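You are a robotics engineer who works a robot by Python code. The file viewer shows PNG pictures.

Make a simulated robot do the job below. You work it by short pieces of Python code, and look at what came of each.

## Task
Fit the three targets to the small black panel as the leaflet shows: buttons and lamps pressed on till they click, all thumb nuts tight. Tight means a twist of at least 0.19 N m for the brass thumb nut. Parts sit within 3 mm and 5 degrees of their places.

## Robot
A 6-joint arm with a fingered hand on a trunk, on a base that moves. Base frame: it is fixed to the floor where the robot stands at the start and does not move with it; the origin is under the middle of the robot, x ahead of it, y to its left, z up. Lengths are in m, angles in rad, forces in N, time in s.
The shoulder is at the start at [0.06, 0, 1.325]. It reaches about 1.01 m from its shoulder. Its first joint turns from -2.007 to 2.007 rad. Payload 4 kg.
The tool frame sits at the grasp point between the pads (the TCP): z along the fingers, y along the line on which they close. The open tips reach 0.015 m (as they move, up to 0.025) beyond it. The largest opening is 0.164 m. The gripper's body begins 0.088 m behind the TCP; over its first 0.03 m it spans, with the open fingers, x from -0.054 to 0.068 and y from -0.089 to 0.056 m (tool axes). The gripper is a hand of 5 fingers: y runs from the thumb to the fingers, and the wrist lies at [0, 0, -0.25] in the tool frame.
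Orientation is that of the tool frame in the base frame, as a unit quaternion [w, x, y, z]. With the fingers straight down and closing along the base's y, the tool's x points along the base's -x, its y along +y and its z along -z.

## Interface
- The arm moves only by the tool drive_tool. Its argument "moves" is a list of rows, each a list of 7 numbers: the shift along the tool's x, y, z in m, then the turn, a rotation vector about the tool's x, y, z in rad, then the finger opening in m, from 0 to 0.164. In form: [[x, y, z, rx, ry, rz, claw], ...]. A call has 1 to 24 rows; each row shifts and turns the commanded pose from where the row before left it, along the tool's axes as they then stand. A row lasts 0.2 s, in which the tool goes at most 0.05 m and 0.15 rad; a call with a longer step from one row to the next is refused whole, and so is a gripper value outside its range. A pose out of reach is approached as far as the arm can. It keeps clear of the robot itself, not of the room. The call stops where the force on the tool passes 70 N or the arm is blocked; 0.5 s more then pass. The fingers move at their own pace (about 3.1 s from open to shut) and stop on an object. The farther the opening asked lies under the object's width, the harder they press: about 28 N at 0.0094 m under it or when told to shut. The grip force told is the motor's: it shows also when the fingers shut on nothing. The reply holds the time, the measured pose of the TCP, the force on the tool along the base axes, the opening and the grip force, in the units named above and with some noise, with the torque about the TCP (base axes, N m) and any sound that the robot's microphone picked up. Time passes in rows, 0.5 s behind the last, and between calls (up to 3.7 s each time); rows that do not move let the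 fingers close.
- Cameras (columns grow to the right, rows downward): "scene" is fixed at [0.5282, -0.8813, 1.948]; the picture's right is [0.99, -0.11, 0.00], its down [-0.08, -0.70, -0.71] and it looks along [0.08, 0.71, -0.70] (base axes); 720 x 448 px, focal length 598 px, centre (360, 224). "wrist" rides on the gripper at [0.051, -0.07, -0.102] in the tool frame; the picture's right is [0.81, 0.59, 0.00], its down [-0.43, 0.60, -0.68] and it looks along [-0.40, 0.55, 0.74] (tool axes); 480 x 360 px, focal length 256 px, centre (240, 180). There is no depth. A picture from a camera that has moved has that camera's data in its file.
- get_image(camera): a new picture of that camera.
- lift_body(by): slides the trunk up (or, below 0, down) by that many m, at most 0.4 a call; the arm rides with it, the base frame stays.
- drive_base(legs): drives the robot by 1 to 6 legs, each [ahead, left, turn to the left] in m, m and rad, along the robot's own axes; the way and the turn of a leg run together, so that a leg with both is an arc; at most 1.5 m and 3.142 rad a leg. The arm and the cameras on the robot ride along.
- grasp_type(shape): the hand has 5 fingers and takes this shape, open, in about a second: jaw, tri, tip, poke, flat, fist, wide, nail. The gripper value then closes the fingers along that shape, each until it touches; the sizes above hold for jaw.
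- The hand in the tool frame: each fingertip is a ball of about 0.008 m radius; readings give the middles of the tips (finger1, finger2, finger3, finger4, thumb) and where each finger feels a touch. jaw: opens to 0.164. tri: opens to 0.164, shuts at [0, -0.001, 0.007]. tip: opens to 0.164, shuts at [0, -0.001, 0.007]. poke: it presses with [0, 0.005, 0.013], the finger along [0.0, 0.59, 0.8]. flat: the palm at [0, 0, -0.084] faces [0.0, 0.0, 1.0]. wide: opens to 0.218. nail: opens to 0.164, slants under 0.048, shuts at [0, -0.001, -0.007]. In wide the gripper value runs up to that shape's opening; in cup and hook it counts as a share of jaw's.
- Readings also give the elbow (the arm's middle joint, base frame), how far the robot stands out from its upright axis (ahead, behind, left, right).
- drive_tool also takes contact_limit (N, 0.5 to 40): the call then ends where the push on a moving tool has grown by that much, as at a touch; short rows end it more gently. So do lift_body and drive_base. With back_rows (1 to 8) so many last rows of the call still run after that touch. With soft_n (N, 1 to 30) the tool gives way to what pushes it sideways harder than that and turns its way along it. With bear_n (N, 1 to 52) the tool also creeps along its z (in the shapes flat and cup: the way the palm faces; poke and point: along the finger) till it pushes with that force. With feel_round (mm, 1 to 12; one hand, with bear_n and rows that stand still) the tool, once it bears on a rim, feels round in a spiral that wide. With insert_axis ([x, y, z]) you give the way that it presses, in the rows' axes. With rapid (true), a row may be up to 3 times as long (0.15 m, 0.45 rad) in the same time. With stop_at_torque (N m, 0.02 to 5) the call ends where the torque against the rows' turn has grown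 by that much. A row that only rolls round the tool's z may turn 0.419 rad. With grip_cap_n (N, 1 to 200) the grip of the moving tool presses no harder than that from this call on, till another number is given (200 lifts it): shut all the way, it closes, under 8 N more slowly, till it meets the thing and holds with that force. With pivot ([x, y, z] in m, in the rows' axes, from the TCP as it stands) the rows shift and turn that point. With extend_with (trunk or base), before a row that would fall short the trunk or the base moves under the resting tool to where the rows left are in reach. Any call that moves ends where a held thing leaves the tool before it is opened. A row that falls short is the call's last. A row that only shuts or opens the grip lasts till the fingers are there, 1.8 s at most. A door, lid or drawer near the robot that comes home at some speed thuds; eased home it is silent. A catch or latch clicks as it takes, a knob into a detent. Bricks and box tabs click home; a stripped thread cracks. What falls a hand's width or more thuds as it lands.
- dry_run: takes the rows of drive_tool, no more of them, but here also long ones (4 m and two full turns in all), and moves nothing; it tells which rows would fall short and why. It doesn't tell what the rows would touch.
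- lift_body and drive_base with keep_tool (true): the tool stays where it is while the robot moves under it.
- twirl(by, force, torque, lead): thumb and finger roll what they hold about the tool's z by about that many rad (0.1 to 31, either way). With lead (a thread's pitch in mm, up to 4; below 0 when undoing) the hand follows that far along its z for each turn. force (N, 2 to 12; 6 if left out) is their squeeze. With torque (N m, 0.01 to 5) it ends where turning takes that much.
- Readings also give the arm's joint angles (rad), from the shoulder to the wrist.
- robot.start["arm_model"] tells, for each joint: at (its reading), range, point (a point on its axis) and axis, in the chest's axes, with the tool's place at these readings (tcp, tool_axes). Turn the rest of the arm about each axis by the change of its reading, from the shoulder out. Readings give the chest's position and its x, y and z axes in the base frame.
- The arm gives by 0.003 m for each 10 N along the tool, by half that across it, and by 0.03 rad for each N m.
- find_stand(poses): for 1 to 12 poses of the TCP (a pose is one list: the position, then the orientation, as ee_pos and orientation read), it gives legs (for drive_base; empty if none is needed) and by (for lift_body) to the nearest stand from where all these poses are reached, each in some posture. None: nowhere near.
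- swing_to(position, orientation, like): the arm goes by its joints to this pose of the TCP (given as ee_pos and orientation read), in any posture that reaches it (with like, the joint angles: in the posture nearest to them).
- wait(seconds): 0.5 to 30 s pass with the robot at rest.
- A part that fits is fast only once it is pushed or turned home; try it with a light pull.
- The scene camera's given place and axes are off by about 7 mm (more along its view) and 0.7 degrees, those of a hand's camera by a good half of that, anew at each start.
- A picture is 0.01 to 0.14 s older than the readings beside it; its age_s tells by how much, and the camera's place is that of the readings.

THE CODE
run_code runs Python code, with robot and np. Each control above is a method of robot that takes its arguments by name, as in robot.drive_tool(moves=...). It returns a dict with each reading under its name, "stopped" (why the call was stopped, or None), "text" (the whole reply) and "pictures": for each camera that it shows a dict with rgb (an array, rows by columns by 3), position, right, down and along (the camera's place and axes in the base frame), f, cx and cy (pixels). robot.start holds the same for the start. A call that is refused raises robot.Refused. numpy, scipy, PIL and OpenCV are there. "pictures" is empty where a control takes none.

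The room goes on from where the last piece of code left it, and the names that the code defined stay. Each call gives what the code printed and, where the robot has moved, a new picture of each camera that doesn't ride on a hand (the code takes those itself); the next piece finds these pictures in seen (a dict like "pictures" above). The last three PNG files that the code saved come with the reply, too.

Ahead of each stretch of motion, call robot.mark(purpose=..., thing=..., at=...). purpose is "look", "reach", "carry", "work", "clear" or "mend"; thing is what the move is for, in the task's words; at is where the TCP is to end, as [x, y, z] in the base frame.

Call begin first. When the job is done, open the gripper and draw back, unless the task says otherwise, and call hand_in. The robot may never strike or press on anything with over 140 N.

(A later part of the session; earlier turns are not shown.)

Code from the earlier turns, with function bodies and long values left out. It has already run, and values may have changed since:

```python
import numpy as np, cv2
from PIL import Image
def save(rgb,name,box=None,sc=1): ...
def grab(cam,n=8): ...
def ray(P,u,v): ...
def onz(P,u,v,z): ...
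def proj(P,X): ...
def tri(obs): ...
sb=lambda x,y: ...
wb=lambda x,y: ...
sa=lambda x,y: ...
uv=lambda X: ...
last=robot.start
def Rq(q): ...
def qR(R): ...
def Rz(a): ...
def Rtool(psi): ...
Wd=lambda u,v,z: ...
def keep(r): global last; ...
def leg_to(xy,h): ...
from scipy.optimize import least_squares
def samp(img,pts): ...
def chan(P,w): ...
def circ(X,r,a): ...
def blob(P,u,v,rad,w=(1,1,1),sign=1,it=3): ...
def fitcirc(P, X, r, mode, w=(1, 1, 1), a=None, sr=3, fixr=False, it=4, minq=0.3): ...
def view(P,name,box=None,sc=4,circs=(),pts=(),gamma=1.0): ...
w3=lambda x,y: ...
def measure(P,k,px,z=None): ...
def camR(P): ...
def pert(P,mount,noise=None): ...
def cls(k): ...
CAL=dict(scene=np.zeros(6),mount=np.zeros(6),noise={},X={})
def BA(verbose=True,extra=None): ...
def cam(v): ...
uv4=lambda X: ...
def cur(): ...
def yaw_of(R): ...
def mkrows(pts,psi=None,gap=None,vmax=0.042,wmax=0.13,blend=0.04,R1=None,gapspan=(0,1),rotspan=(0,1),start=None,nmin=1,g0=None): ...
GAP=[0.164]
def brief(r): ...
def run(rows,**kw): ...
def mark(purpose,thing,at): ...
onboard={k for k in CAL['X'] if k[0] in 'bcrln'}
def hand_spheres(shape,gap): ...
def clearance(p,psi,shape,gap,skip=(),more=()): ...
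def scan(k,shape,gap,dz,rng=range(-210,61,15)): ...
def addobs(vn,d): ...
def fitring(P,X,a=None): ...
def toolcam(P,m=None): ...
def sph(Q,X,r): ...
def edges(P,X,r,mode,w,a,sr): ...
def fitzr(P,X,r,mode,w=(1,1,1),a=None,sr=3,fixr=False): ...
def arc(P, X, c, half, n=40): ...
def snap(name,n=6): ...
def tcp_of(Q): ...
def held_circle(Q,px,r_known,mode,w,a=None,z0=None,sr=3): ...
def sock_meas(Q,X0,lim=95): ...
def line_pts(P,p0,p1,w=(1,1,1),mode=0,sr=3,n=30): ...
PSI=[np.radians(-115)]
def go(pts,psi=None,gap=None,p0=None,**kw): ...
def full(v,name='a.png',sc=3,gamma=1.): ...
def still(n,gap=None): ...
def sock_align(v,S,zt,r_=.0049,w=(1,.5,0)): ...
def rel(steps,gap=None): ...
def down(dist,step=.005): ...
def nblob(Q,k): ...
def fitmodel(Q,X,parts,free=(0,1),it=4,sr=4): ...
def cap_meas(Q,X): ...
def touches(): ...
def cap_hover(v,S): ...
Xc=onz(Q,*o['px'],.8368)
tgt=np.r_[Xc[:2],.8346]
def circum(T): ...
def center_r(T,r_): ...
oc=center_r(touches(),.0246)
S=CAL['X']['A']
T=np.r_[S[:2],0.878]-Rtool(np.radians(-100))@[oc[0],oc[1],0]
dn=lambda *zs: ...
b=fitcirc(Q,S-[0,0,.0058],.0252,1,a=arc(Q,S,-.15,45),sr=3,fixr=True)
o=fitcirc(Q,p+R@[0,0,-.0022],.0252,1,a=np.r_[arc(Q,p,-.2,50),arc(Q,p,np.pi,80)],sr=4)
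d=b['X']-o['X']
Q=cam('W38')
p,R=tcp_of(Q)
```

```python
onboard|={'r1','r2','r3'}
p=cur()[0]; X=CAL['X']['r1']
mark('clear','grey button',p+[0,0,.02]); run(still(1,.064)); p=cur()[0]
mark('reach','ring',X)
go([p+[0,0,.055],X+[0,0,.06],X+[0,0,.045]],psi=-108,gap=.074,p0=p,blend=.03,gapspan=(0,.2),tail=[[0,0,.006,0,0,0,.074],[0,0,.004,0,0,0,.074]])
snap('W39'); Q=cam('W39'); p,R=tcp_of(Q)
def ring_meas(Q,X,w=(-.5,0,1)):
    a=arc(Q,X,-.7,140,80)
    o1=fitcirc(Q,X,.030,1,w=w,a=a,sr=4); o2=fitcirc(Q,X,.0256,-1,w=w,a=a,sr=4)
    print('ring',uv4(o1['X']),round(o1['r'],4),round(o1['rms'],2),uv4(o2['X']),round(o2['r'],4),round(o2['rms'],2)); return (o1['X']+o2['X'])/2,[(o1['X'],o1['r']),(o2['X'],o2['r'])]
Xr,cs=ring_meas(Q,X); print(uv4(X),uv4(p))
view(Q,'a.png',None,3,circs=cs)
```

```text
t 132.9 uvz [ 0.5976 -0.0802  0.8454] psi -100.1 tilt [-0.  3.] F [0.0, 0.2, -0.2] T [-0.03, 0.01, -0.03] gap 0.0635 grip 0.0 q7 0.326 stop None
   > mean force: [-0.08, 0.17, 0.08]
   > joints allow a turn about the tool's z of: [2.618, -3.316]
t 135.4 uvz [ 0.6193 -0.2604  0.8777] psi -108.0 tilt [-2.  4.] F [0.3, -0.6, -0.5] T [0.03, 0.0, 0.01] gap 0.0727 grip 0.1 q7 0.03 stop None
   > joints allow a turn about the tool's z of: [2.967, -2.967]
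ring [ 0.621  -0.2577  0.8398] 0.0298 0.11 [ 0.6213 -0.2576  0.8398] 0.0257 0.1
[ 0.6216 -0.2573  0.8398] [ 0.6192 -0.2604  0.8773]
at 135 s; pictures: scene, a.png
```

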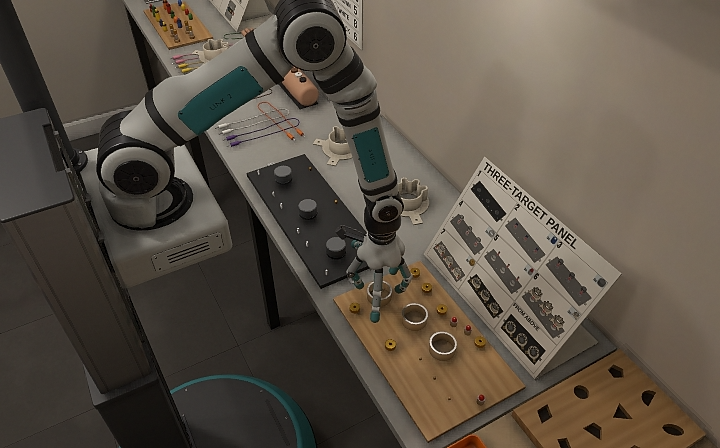

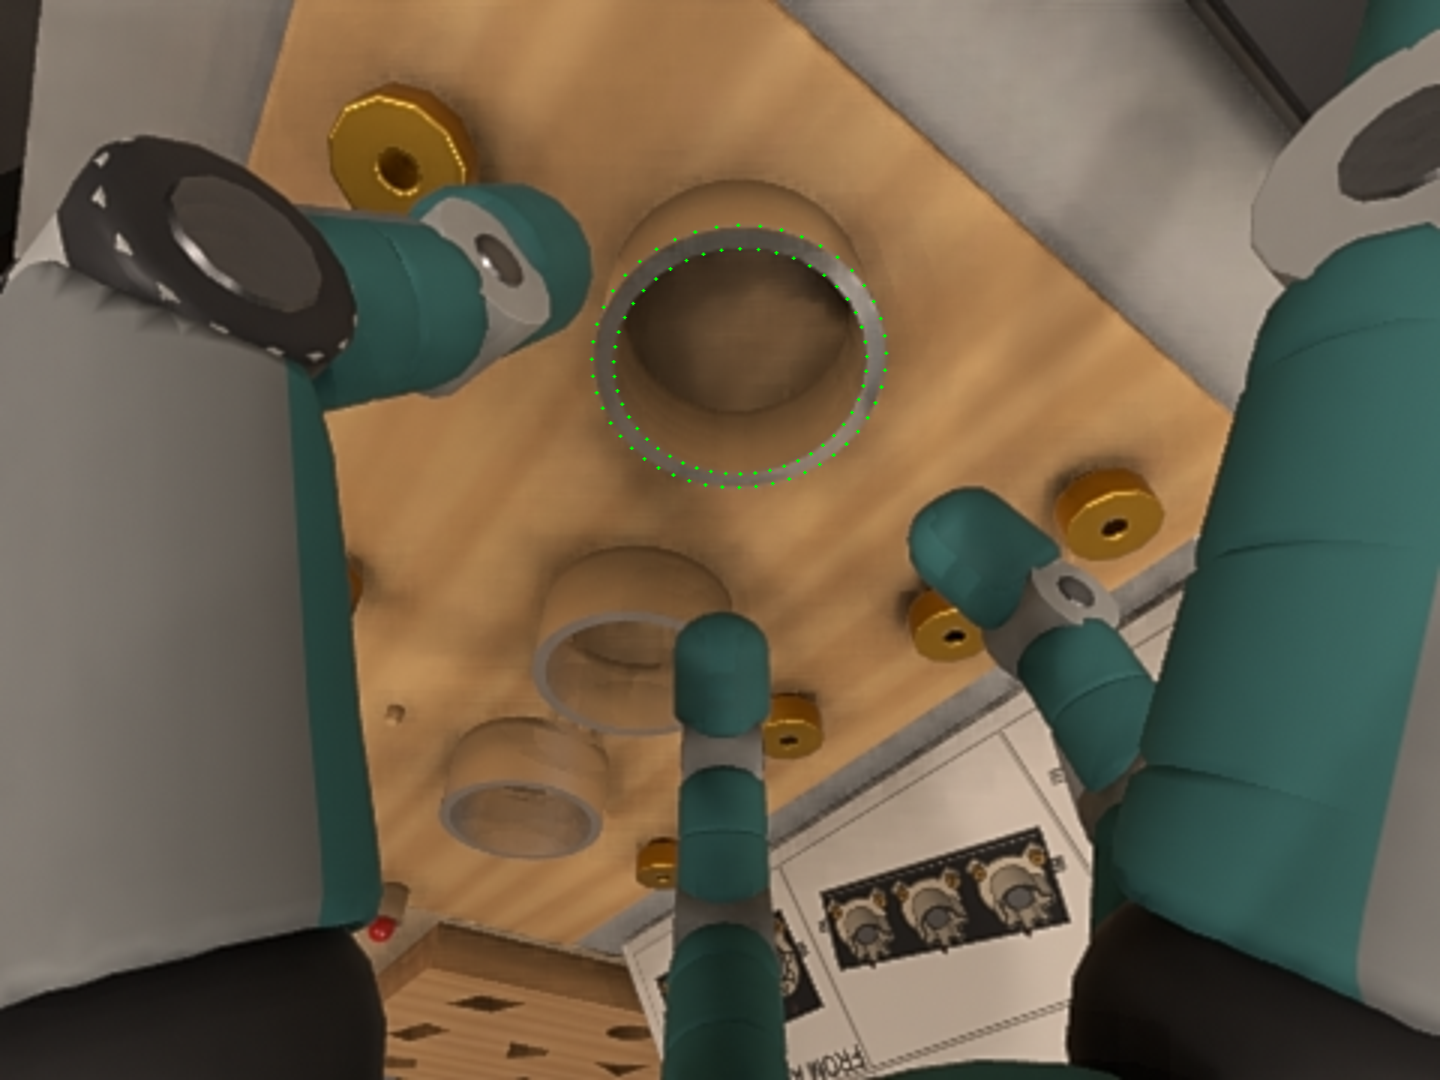

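```python
tgt=np.r_[Xr[:2],.8385]
go([tgt+[0,0,.02],tgt],p0=p,vmax=.018,tail=still(3,.045),grip_cap_n=14)
assert len(touches())==3 and last['grasp_force']>8
snap('W40'); Q=cam('W40'); p,R=tcp_of(Q); Xh,cs=ring_meas(Q,np.r_[p[:2],.8398]); off=R.T@(Xh-p); print('in tool',off.round(4),center_r(touches(),.0298))
view(Q,'b.png',(150,40,330,240),5,circs=cs)
onboard.discard('r1'); S=CAL['X']['C']
mark('carry','ring',np.r_[S[:2],0.842])
T=np.r_[S[:2],0.893]-Rtool(PSI[0])@[off[0],off[1],0]
go([p+[0,0,.075],np.r_[T[:2],0.915],T],p0=p,blend=.035,tail=dn(.006,.005,.004,.003))
snap('W41'); Q=cam('W41'); p,R=tcp_of(Q)
view(Q,'a.png',(150,20,330,240),5,gamma=.7,circs=[(S-[0,0,.0058],.0252),(p+R@off,.0298,(255,255,0))])
```

```text
t 138.3 uvz [ 0.6215 -0.2564  0.8394] psi -108.0 tilt [-2.  4.] F [0.5, 0.4, 0.2] T [0.01, 0.01, -0.03] gap 0.0555 grip 13.9 q7 0.031 stop None
   > mean force: [-0.22, 0.0, 0.26]
   > touch: [-, [0.0168, 0.0252, 0.0061], [-0.0158, 0.0247, 0.0061], -, [0.0007, -0.0295, 0.0055]]
   > joints allow a turn about the tool's z of: [2.967, -2.967]
ring [ 0.6219 -0.2582  0.8398] 0.0301 0.25 [ 0.6222 -0.2583  0.8398] 0.0261 0.1
in tool [-0.0004  0.0008 -0.0011] [0.00088685 0.00012909]
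t 142.8 uvz [0.5996 0.2498 0.8752] psi -108.0 tilt [-2.  4.] F [-0.1, -0.5, -0.6] T [0.0, -0.02, -0.01] gap 0.0555 grip 14.2 q7 1.091 stop None
   > touch: [-, [0.0168, 0.0247, 0.0062], [-0.0161, 0.0246, 0.0065], -, [0.0012, -0.0289, 0.0054]]
   > joints allow a turn about the tool's z of: [1.92, -4.014]
at 143 s; pictures: scene, b.png, a.png
```

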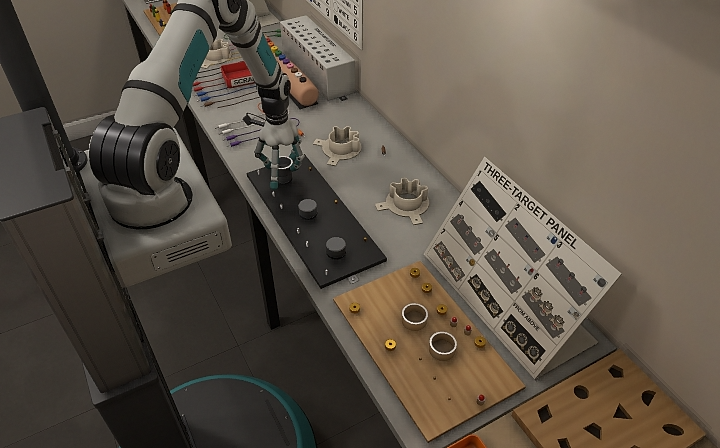

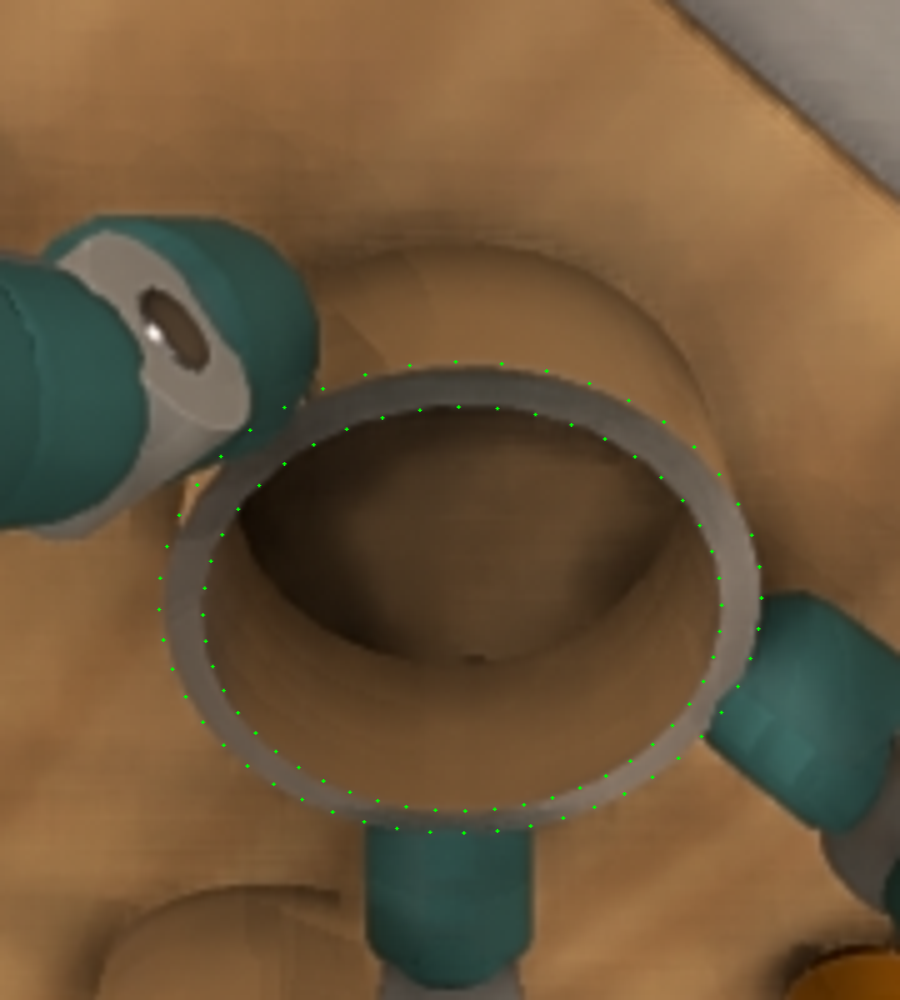

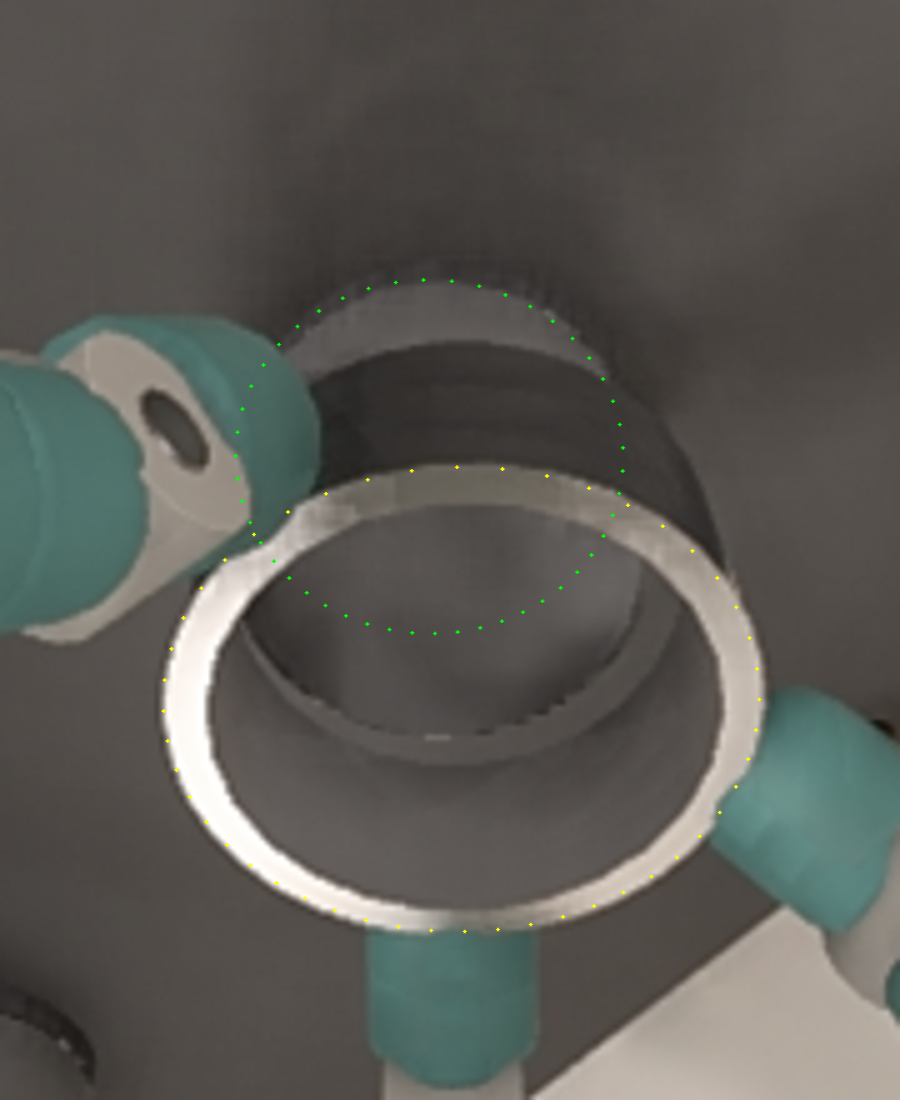

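```python
def ring_hover(v,S,zt):
    Q=cam(v); p,R=tcp_of(Q)
    b=fitcirc(Q,S-[0,0,.0058],.025,1,a=arc(Q,S,-.1,50),sr=4,fixr=True)
    a=arc(Q,p,-.7,140,80); X=p+R@[0,0,zt]
    o1=fitcirc(Q,X,.030,1,a=a,sr=4); o2=fitcirc(Q,X,.0258,-1,a=a,sr=4); Xh=(o1['X']+o2['X'])/2
    d=b['X']-Xh; d[2]=0
    print('cap',uv4(b['X']),round(b['rms'],2),'ring in tool',(R.T@(Xh-p)).round(4),round(o1['r'],4),round(o2['r'],4),'tcp',uv4(p),'d',uv4(d))
    view(Q,'a.png',(150,20,330,240),4,gamma=.7,circs=[(b['X'],.025),(o1['X'],o1['r'],(255,0,0)),(o2['X'],o2['r'],(255,0,0))]); return d,p
d,p=ring_hover('W41',S,off[2]-.0005)
r=run(rel([d*.5+[0,0,-.0005],d*.4+[0,0,-.001]]))
snap('W42'); d,p=ring_hover('W42',S,off[2]-.0005)
```

```text
cap [0.5975 0.2491 0.8238] 0.21 ring in tool [ 0.0002  0.0007 -0.0016] 0.0299 0.0259 tcp [0.5987 0.2502 0.8748] d [-0.002 -0.001  0.   ]
t 143.5 uvz [0.5976 0.2482 0.8734] psi -108.0 tilt [-2.  4.] F [-1.0, -0.8, 0.1] T [-0.01, -0.02, -0.03] gap 0.0555 grip 14.3 q7 1.091 stop None
   > touch: [-, [0.0168, 0.0257, 0.006], [-0.0163, 0.0243, 0.0063], -, [0.0016, -0.0289, 0.0062]]
   > joints allow a turn about the tool's z of: [1.92, -4.014]
cap [0.596  0.2478 0.8238] 0.2 ring in tool [ 0.0002  0.0007 -0.0016] 0.0299 0.0259 tcp [0.5964 0.248  0.8733] d [-0.0012 -0.0001  0.    ]
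at 144 s; pictures: scene, a.png
```

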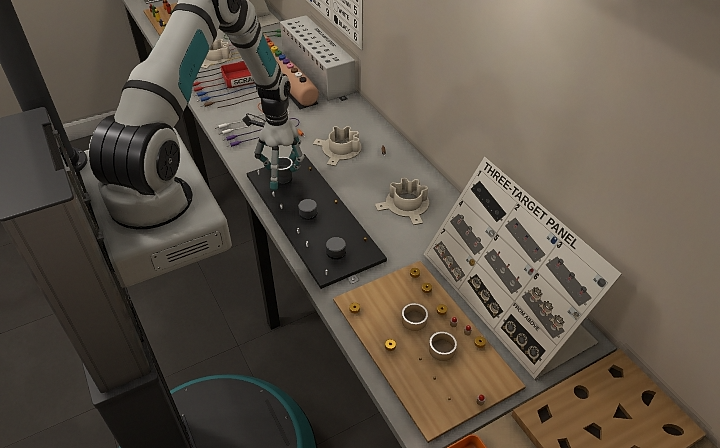

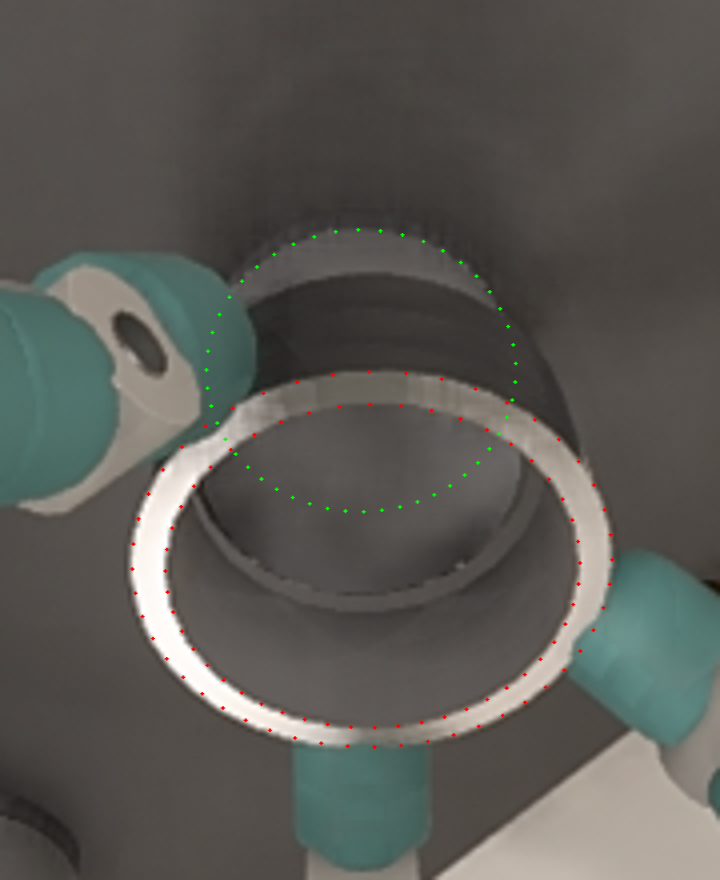

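```python
mark('work','ring',np.r_[S[:2],0.841])
r=run(rel([d+[0,0,-.002]]+down(p[2]-.002-.837)),contact_limit=6)
snap('W43'); Q=cam('W43'); p,R=tcp_of(Q); print(uv4(p))
view(Q,'b.png',(150,40,330,240),5,gamma=.7)
```

```text
t 145.9 uvz [0.5944 0.249  0.8403] psi -108.0 tilt [-0.  3.] F [2.4, -1.6, 1.7] T [0.0, -0.05, -0.01] gap 0.0555 grip 13.6 q7 1.098 stop stopped in row 8: the force on the tool changed by as much as was asked; the commanded pose now lies on the row's line, as far along as the tool got
   > touch: [-, [0.0166, 0.0252, 0.0054], [-0.0165, 0.0241, 0.0059], -, [0.0008, -0.0278, 0.0059]]
   > joints allow a turn about the tool's z of: [1.92, -4.014]
   > stopped in row 8: the force on the tool changed by as much as was asked; the commanded pose now lies on the row's line, as far along as the tool got
[0.5947 0.2491 0.841 ]
at 146 s; pictures: scene, b.png
```

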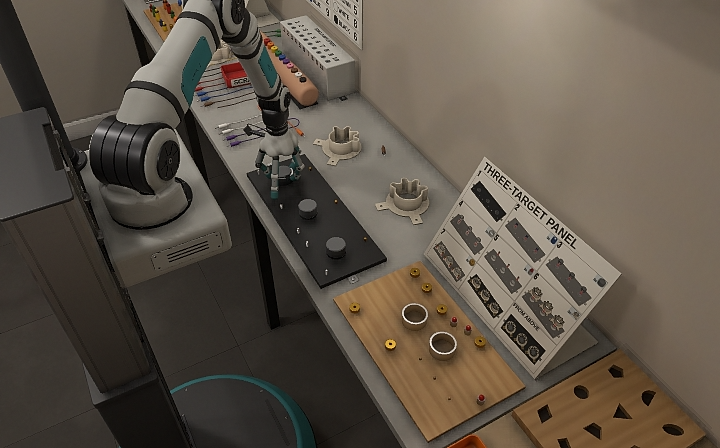

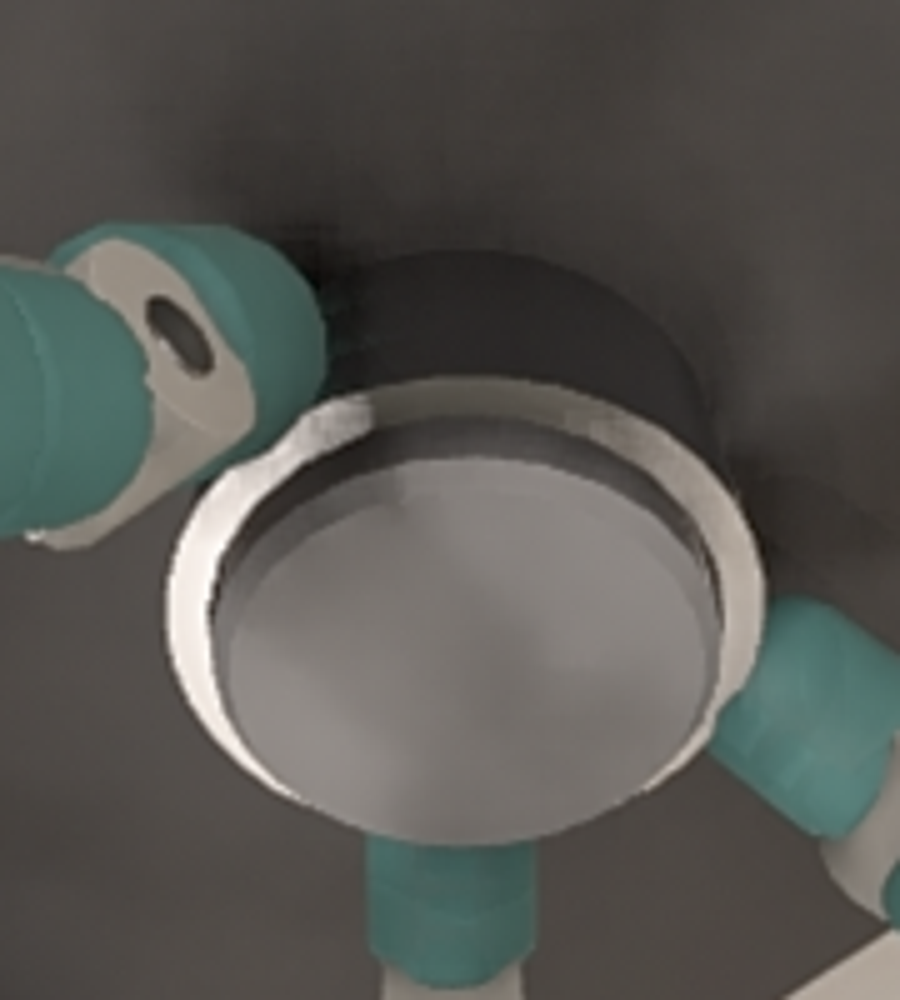

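```python
def fetch_ring(k,S,psi,va,vb,vc):
    mark('clear','ring',cur()[0]+[0,0,.02]); run(still(1,.074)); p=cur()[0]; X=CAL['X'][k]
    mark('reach','ring',X)
    go([p+[0,0,.062],X+[0,0,.062],X+[0,0,.045]],psi=psi,p0=p,blend=.03,tail=dn(.006,.004))
    snap(va); Q=cam(va); p,R=tcp_of(Q); Xr,cs=ring_meas(Q,X); print(uv4(X),uv4(p)); view(Q,'c.png',None,2,circs=cs)
    assert np.linalg.norm(Xr-X)<.003
    tgt=np.r_[Xr[:2],.8385]
    go([tgt+[0,0,.02],tgt],p0=p,vmax=.018,tail=still(3,.045),grip_cap_n=14)
    assert len(touches())==3 and last['grasp_force']>8
    snap(vb); Q=cam(vb); p,R=tcp_of(Q); Xh,cs=ring_meas(Q,np.r_[p[:2],.8398]); off=R.T@(Xh-p); print('in tool',off.round(4))
    onboard.discard(k)
    mark('carry','ring',np.r_[S[:2],0.842])
    T=np.r_[S[:2],0.893]-Rtool(PSI[0])@[off[0],off[1],0]
    go([p+[0,0,.075],np.r_[T[:2],0.915],T],p0=p,blend=.035,tail=dn(.006,.005,.004,.003))
    snap(vc); return ring_hover(vc,S,off[2]-.0005)
S=CAL['X']['B']; d,p=fetch_ring('r2',S,-105,'W44','W45','W46')
```

```text
t 147.6 uvz [0.5939 0.2486 0.8404] psi -108.0 tilt [-2.  4.] F [1.0, -0.4, 0.8] T [-0.01, 0.03, -0.03] gap 0.0738 grip 0.2 q7 1.094 stop None
   > mean force: [0.81, -0.37, 0.55]
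   > joints allow a turn about the tool's z of: [1.92, -4.014]
t 152.7 uvz [ 0.6572 -0.3563  0.875 ] psi -105.0 tilt [-3. -3.] F [-0.1, -0.5, 0.8] T [-0.03, 0.02, 0.03] gap 0.0738 grip 0.1 q7 -0.159 stop None
   > joints allow a turn about the tool's z of: [3.142, -2.793]
ring [ 0.6572 -0.3561  0.8398] 0.0295 0.18 [ 0.6573 -0.3561  0.8398] 0.0257 0.1
[ 0.6576 -0.3562  0.8398] [ 0.657  -0.356   0.8752]
t 155.5 uvz [ 0.6566 -0.3551  0.8364] psi -105.0 tilt [-3. -3.] F [0.7, -0.7, 0.7] T [-0.04, 0.01, -0.03] gap 0.0545 grip 14.1 q7 -0.157 stop None
   > mean force: [-0.25, -0.15, -0.11]
   > touch: [-, [0.0174, 0.0233, 0.0063], [-0.0168, 0.0228, 0.0066], -, [-0.0006, -0.0288, 0.0058]]
   > joints allow a turn about the tool's z of: [3.142, -2.793]
ring [ 0.6558 -0.3561  0.8398] 0.0294 0.21 [ 0.6558 -0.3561  0.8398] 0.0256 0.1
in tool [-0.0012 -0.0005 -0.0027]
t 160.2 uvz [0.5989 0.0847 0.878 ] psi -105.0 tilt [-2.  1.] F [0.2, 0.2, 0.5] T [0.02, 0.03, 0.07] gap 0.0545 grip 13.7 q7 0.777 stop None
   > touch: [-, [0.017, 0.024, 0.0061], [-0.0169, 0.0245, 0.0056], -, [-0.0003, -0.0279, 0.005]]
   > joints allow a turn about the tool's z of: [2.269, -3.84]
cap [0.5964 0.0836 0.8238] 0.31 ring in tool [-0.0008 -0.0006 -0.0032] 0.0294 0.0255 tcp [0.5989 0.0841 0.8779] d [-0.0017  0.0001  0.    ]
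at 160 s; pictures: scene, c.png, a.png
```

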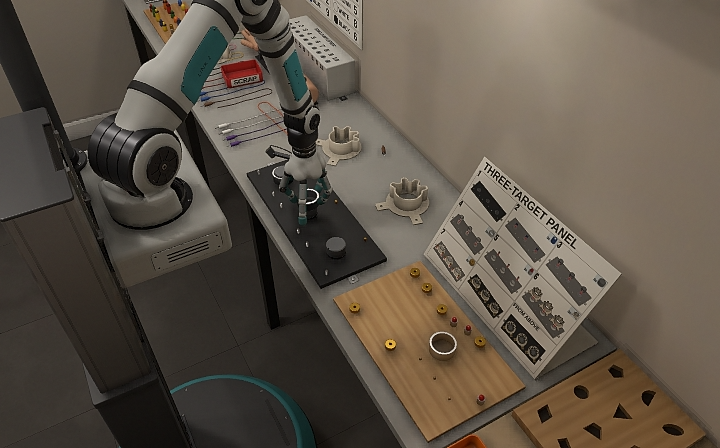

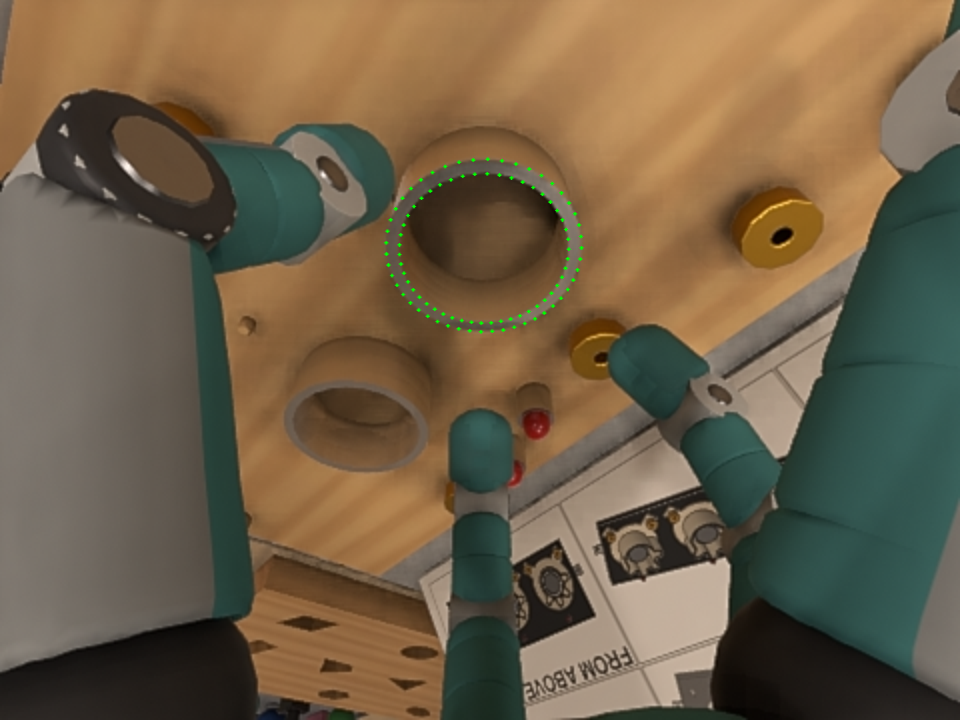

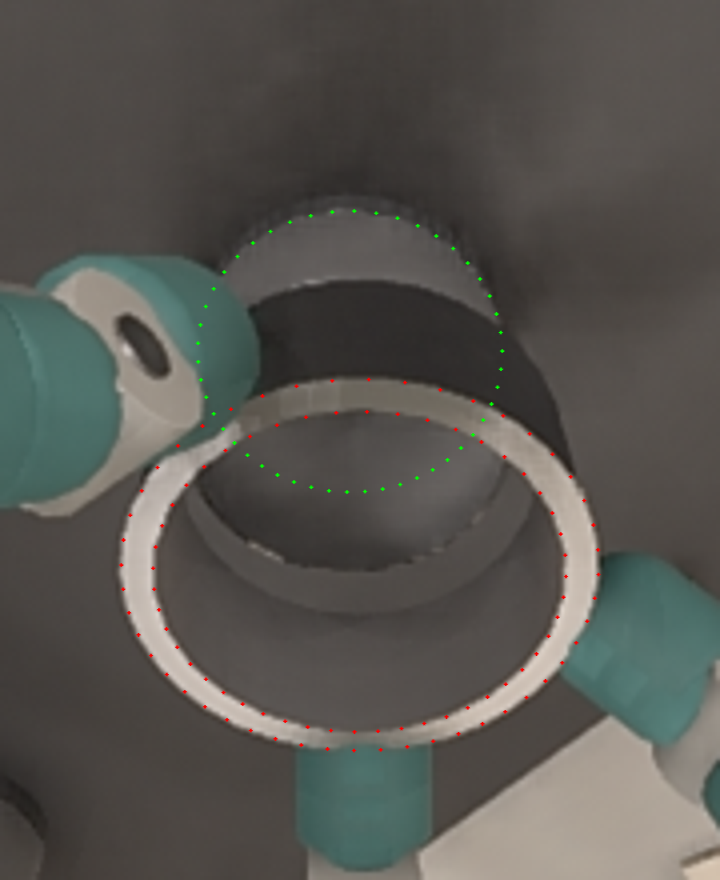

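```python
d=Wd(-.0019,.0005,0)
mark('work','ring',np.r_[S[:2],0.840])
r=run(rel([d+[0,0,-.003]]+down(p[2]-.003-.836)),contact_limit=6)
snap('W47'); Q=cam('W47'); p,R=tcp_of(Q); print(uv4(p))
view(Q,'b.png',(150,40,330,240),4,gamma=.7)
if p[2]<.8425:
    S=CAL['X']['A']; d,p=fetch_ring('r3',S,-105,'W48','W49','W50')
```

```text
t 162.7 uvz [0.5962 0.0854 0.8408] psi -105.0 tilt [-0.  3.] F [0.2, -0.2, -0.5] T [0.01, -0.02, -0.02] gap 0.0545 grip 14.1 q7 0.782 stop stopped in row 9: the force on the tool changed by as much as was asked; the commanded pose now lies on the row's line, as far along as the tool got
   > touch: [-, [0.018, 0.0242, 0.0058], [-0.017, 0.0246, 0.0056], -, [-0.0013, -0.028, 0.006]]
   > joints allow a turn about the tool's z of: [2.269, -3.84]
   > stopped in row 9: the force on the tool changed by as much as was asked; the commanded pose now lies on the row's line, as far along as the tool got
[0.5961 0.0848 0.841 ]
t 164.4 uvz [0.5959 0.0852 0.8408] psi -105.0 tilt [-2.  1.] F [0.4, 0.5, 0.1] T [0.0, 0.02, 0.01] gap 0.0735 grip 0.0 q7 0.78 stop None
   > mean force: [0.01, 0.07, 0.34]
   > joints allow a turn about the tool's z of: [2.269, -3.84]
t 169.2 uvz [ 0.6689 -0.4544  0.8728] psi -105.0 tilt [-2.  4.] F [0.0, 0.8, -0.4] T [0.04, -0.01, 0.0] gap 0.0735 grip 0.1 q7 -0.321 stop None
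   > joints allow a turn about the tool's z of: [3.316, -2.618]
ring [ 0.6686 -0.4523  0.8398] 0.0294 0.2 [ 0.6685 -0.4523  0.8398] 0.0256 0.1
[ 0.6687 -0.4532  0.8398] [ 0.6686 -0.4541  0.8719]
t 172.0 uvz [ 0.668  -0.4528  0.8393] psi -105.0 tilt [-2.  4.] F [-0.8, 1.0, 0.6] T [-0.04, -0.02, -0.02] gap 0.0545 grip 14.2 q7 -0.319 stop None
   > mean force: [-0.08, 0.14, -0.22]
   > touch: [-, [0.0159, 0.0233, 0.0074], [-0.0188, 0.0231, 0.0059], -, [0.0014, -0.0294, 0.0063]]
   > joints allow a turn about the tool's z of: [3.316, -2.618]
ring [ 0.6673 -0.4541  0.8398] 0.0299 0.27 [ 0.6674 -0.4542  0.8398] 0.026 0.1
in tool [-0.0013 -0.0002 -0.0007]
t 176.5 uvz [ 0.5999 -0.0813  0.8757] psi -105.0 tilt [-2.  1.] F [0.2, -0.9, 0.0] T [0.0, 0.03, 0.0] gap 0.0545 grip 13.7 q7 0.412 stop None
   > touch: [-, [0.0166, 0.0238, 0.007], [-0.0177, 0.023, 0.0061], -, [0.0015, -0.0289, 0.0064]]
   > joints allow a turn about the tool's z of: [2.618, -3.491]
cap [ 0.5964 -0.082   0.8238] 0.22 ring in tool [-0.0008 -0.0005 -0.0012] 0.0297 0.0258 tcp [ 0.5989 -0.0807  0.8753] d [-0.0018 -0.0006  0.    ]
at 177 s; pictures: scene, b.png, c.png, a.png
```

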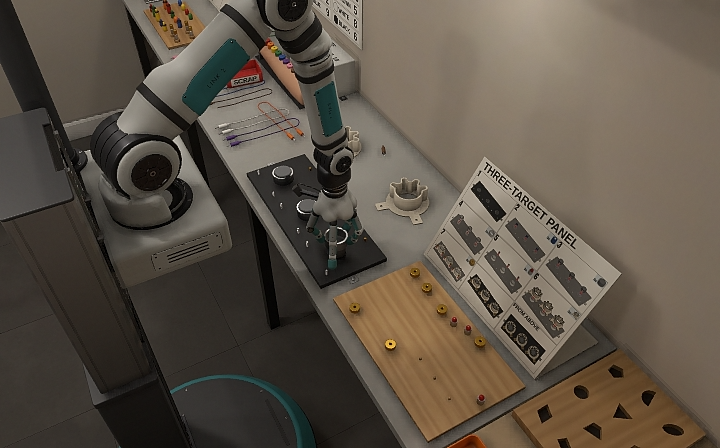

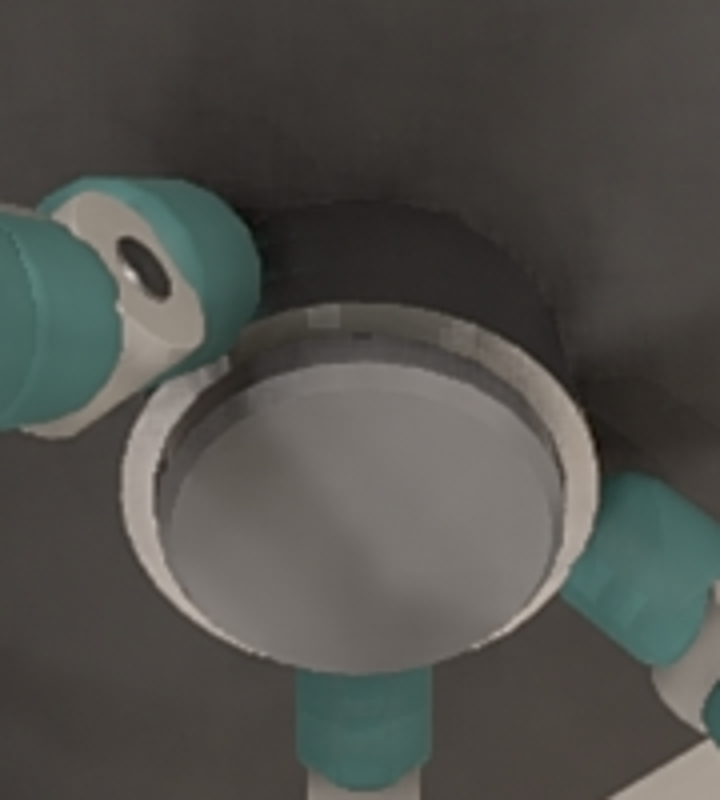

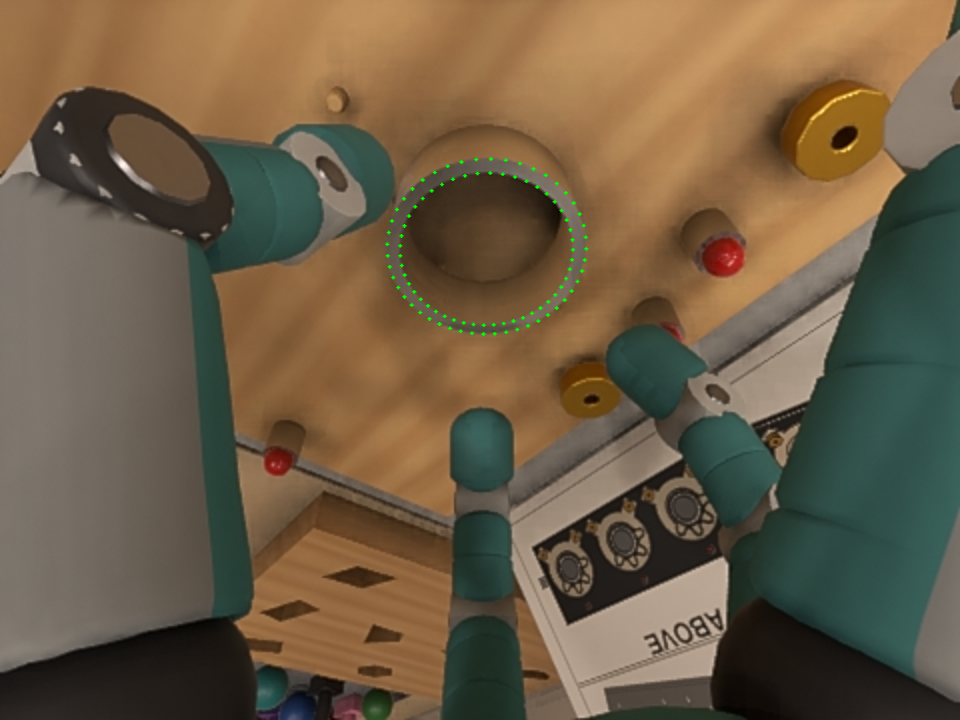

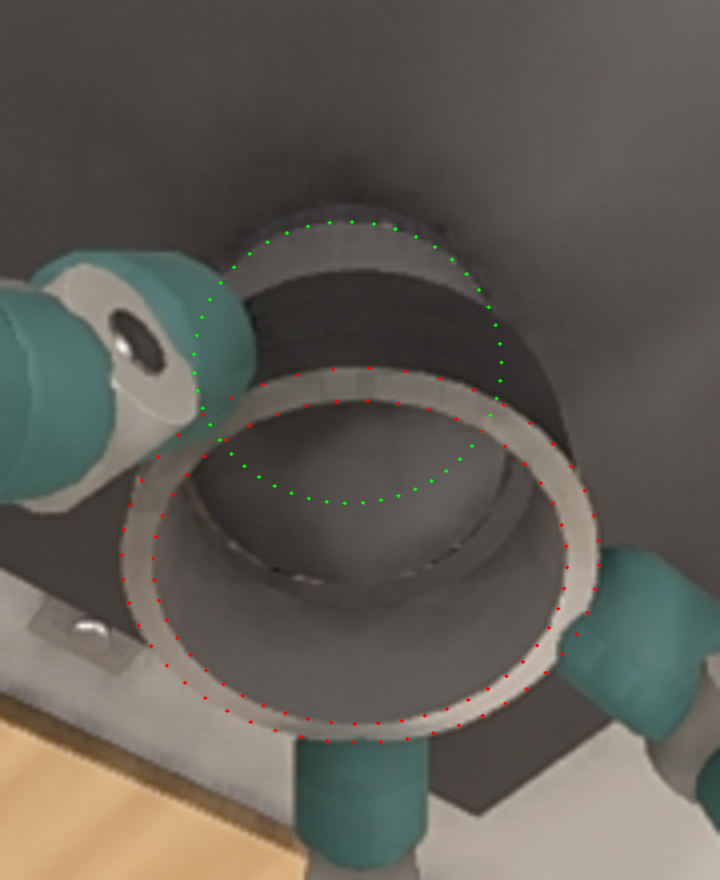

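```python
mark('work','ring',np.r_[S[:2],0.841])
r=run(rel([d+[0,0,-.003]]+down(p[2]-.003-.837)),contact_limit=6)
snap('W51'); Q=cam('W51'); p,R=tcp_of(Q); print(uv4(p))
view(Q,'b.png',(150,40,330,240),4,gamma=.7)
def crop_at(v,X,h=22,sc=10,circs=(),gamma=.8):
    Q=cam(v); c=np.round(proj(Q,X)).astype(int); return view(Q,'t.png',(c[0]-h,c[1]-h,c[0]+h,c[1]+h),sc,circs=circs,gamma=gamma)
def sheet(ims,name,n=3):
    while len(ims)%n: ims=ims+[np.zeros_like(ims[0])]
    Image.fromarray(np.vstack([np.hstack(ims[i:i+n]) for i in range(0,len(ims),n)])).save(name)
L=CAL['X']
ims=[crop_at('W48',L['l1']-[0,0,.005]),crop_at('W25',L['l3']-[0,0,.005]),crop_at('W44',L['l1']-[0,0,.005]),crop_at('W7',L['pC']),crop_at('W22',L['pC']),crop_at('W29',L['pB']),crop_at('W27',L['pB']),crop_at('W17',L['pA']),crop_at('W18',L['pA'])]
sheet(ims,'a.png'); import os; os.remove('t.png')
```

```text
t 178.8 uvz [ 0.5957 -0.0806  0.847 ] psi -105.0 tilt [-0.  3.] F [1.7, 0.2, -0.3] T [-0.04, -0.03, -0.02] gap 0.0543 grip 14.5 q7 0.414 stop stopped in row 9: the force on the tool changed by as much as was asked; the commanded pose now lies on the row's line, as far along as the tool got
   > touch: [-, [0.0169, 0.0233, 0.0068], [-0.0178, 0.0226, 0.0063], -, [0.0003, -0.0294, 0.0053]]
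   > joints allow a turn about the tool's z of: [2.618, -3.491]
   > stopped in row 9: the force on the tool changed by as much as was asked; the commanded pose now lies on the row's line, as far along as the tool got
[ 0.596  -0.0806  0.8473]
at 179 s; pictures: scene, b.png, a.png
```

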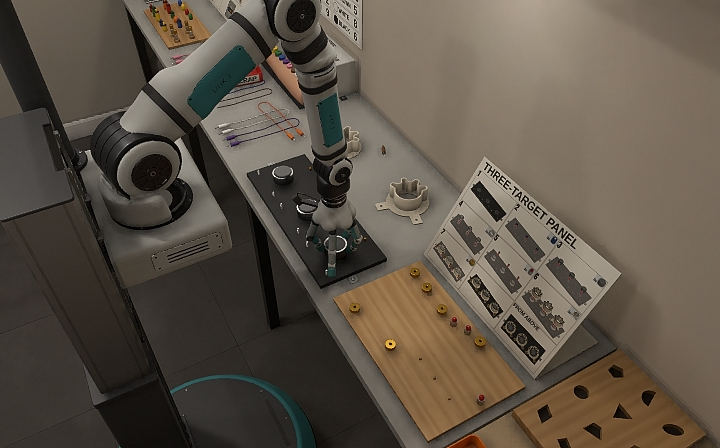

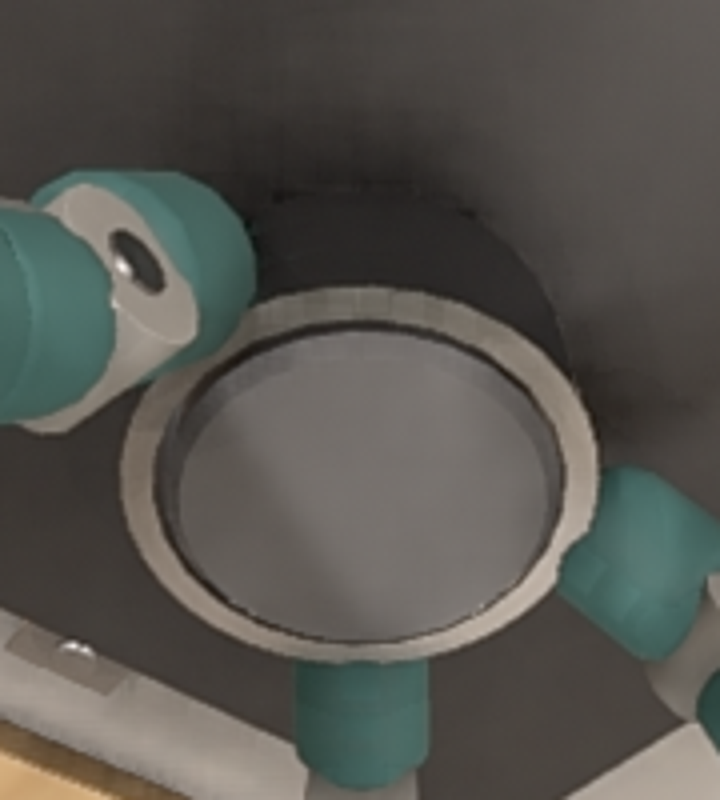

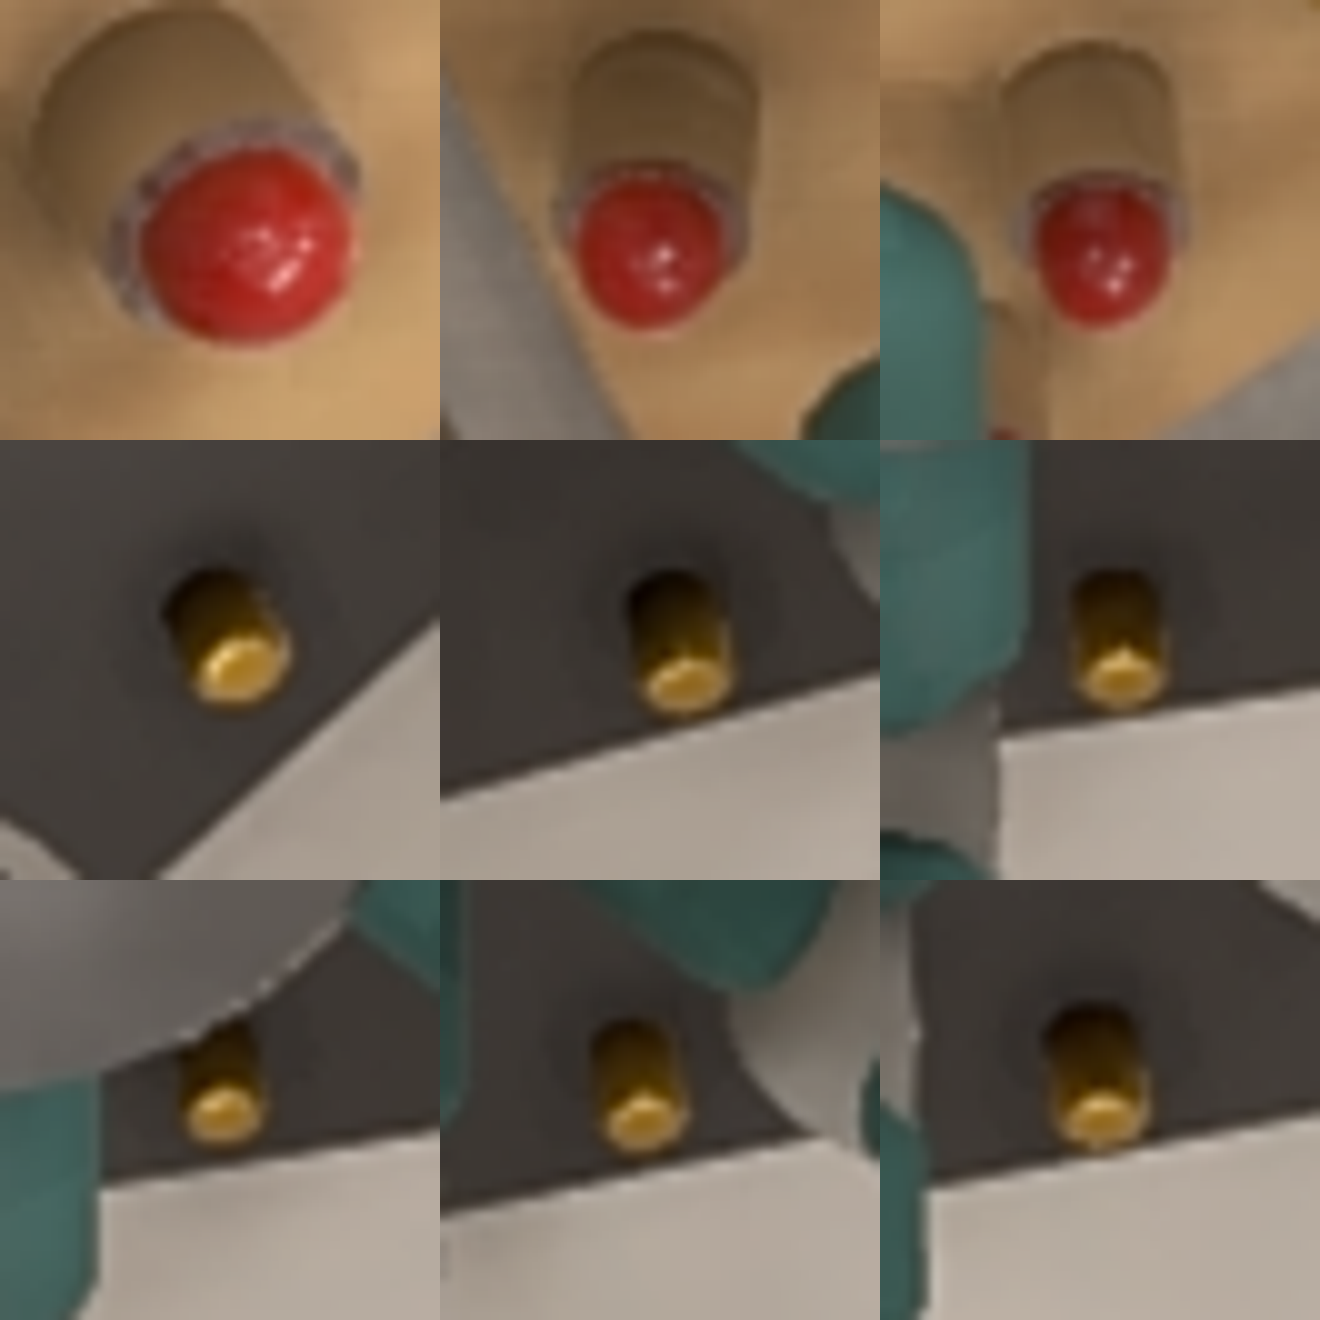

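```python
r=run(rel([[.0009,0,.0003]]+down(.010,.0025)),contact_limit=6)
snap('W52'); Q=cam('W52'); p,R=tcp_of(Q); print(uv4(p))
view(Q,'b.png',(150,40,330,240),4,gamma=.7)
```

```text
t 180.4 uvz [ 0.5967 -0.0803  0.8425] psi -105.0 tilt [-2.  1.] F [0.2, -1.3, 1.7] T [0.0, 0.03, 0.01] gap 0.0543 grip 14.2 q7 0.401 stop stopped in row 5: the force on the tool changed by as much as was asked; the commanded pose now lies on the row's line, as far along as the tool got
   > touch: [-, [0.017, 0.0236, 0.0062], [-0.0182, 0.0229, 0.0062], -, [0.0009, -0.0295, 0.0059]]
   > joints allow a turn about the tool's z of: [2.618, -3.491]
   > stopped in row 5: the force on the tool changed by as much as was asked; the commanded pose now lies on the row's line, as far along as the tool got
[ 0.5964 -0.0813  0.8423]
at 180 s; pictures: scene, b.png
```

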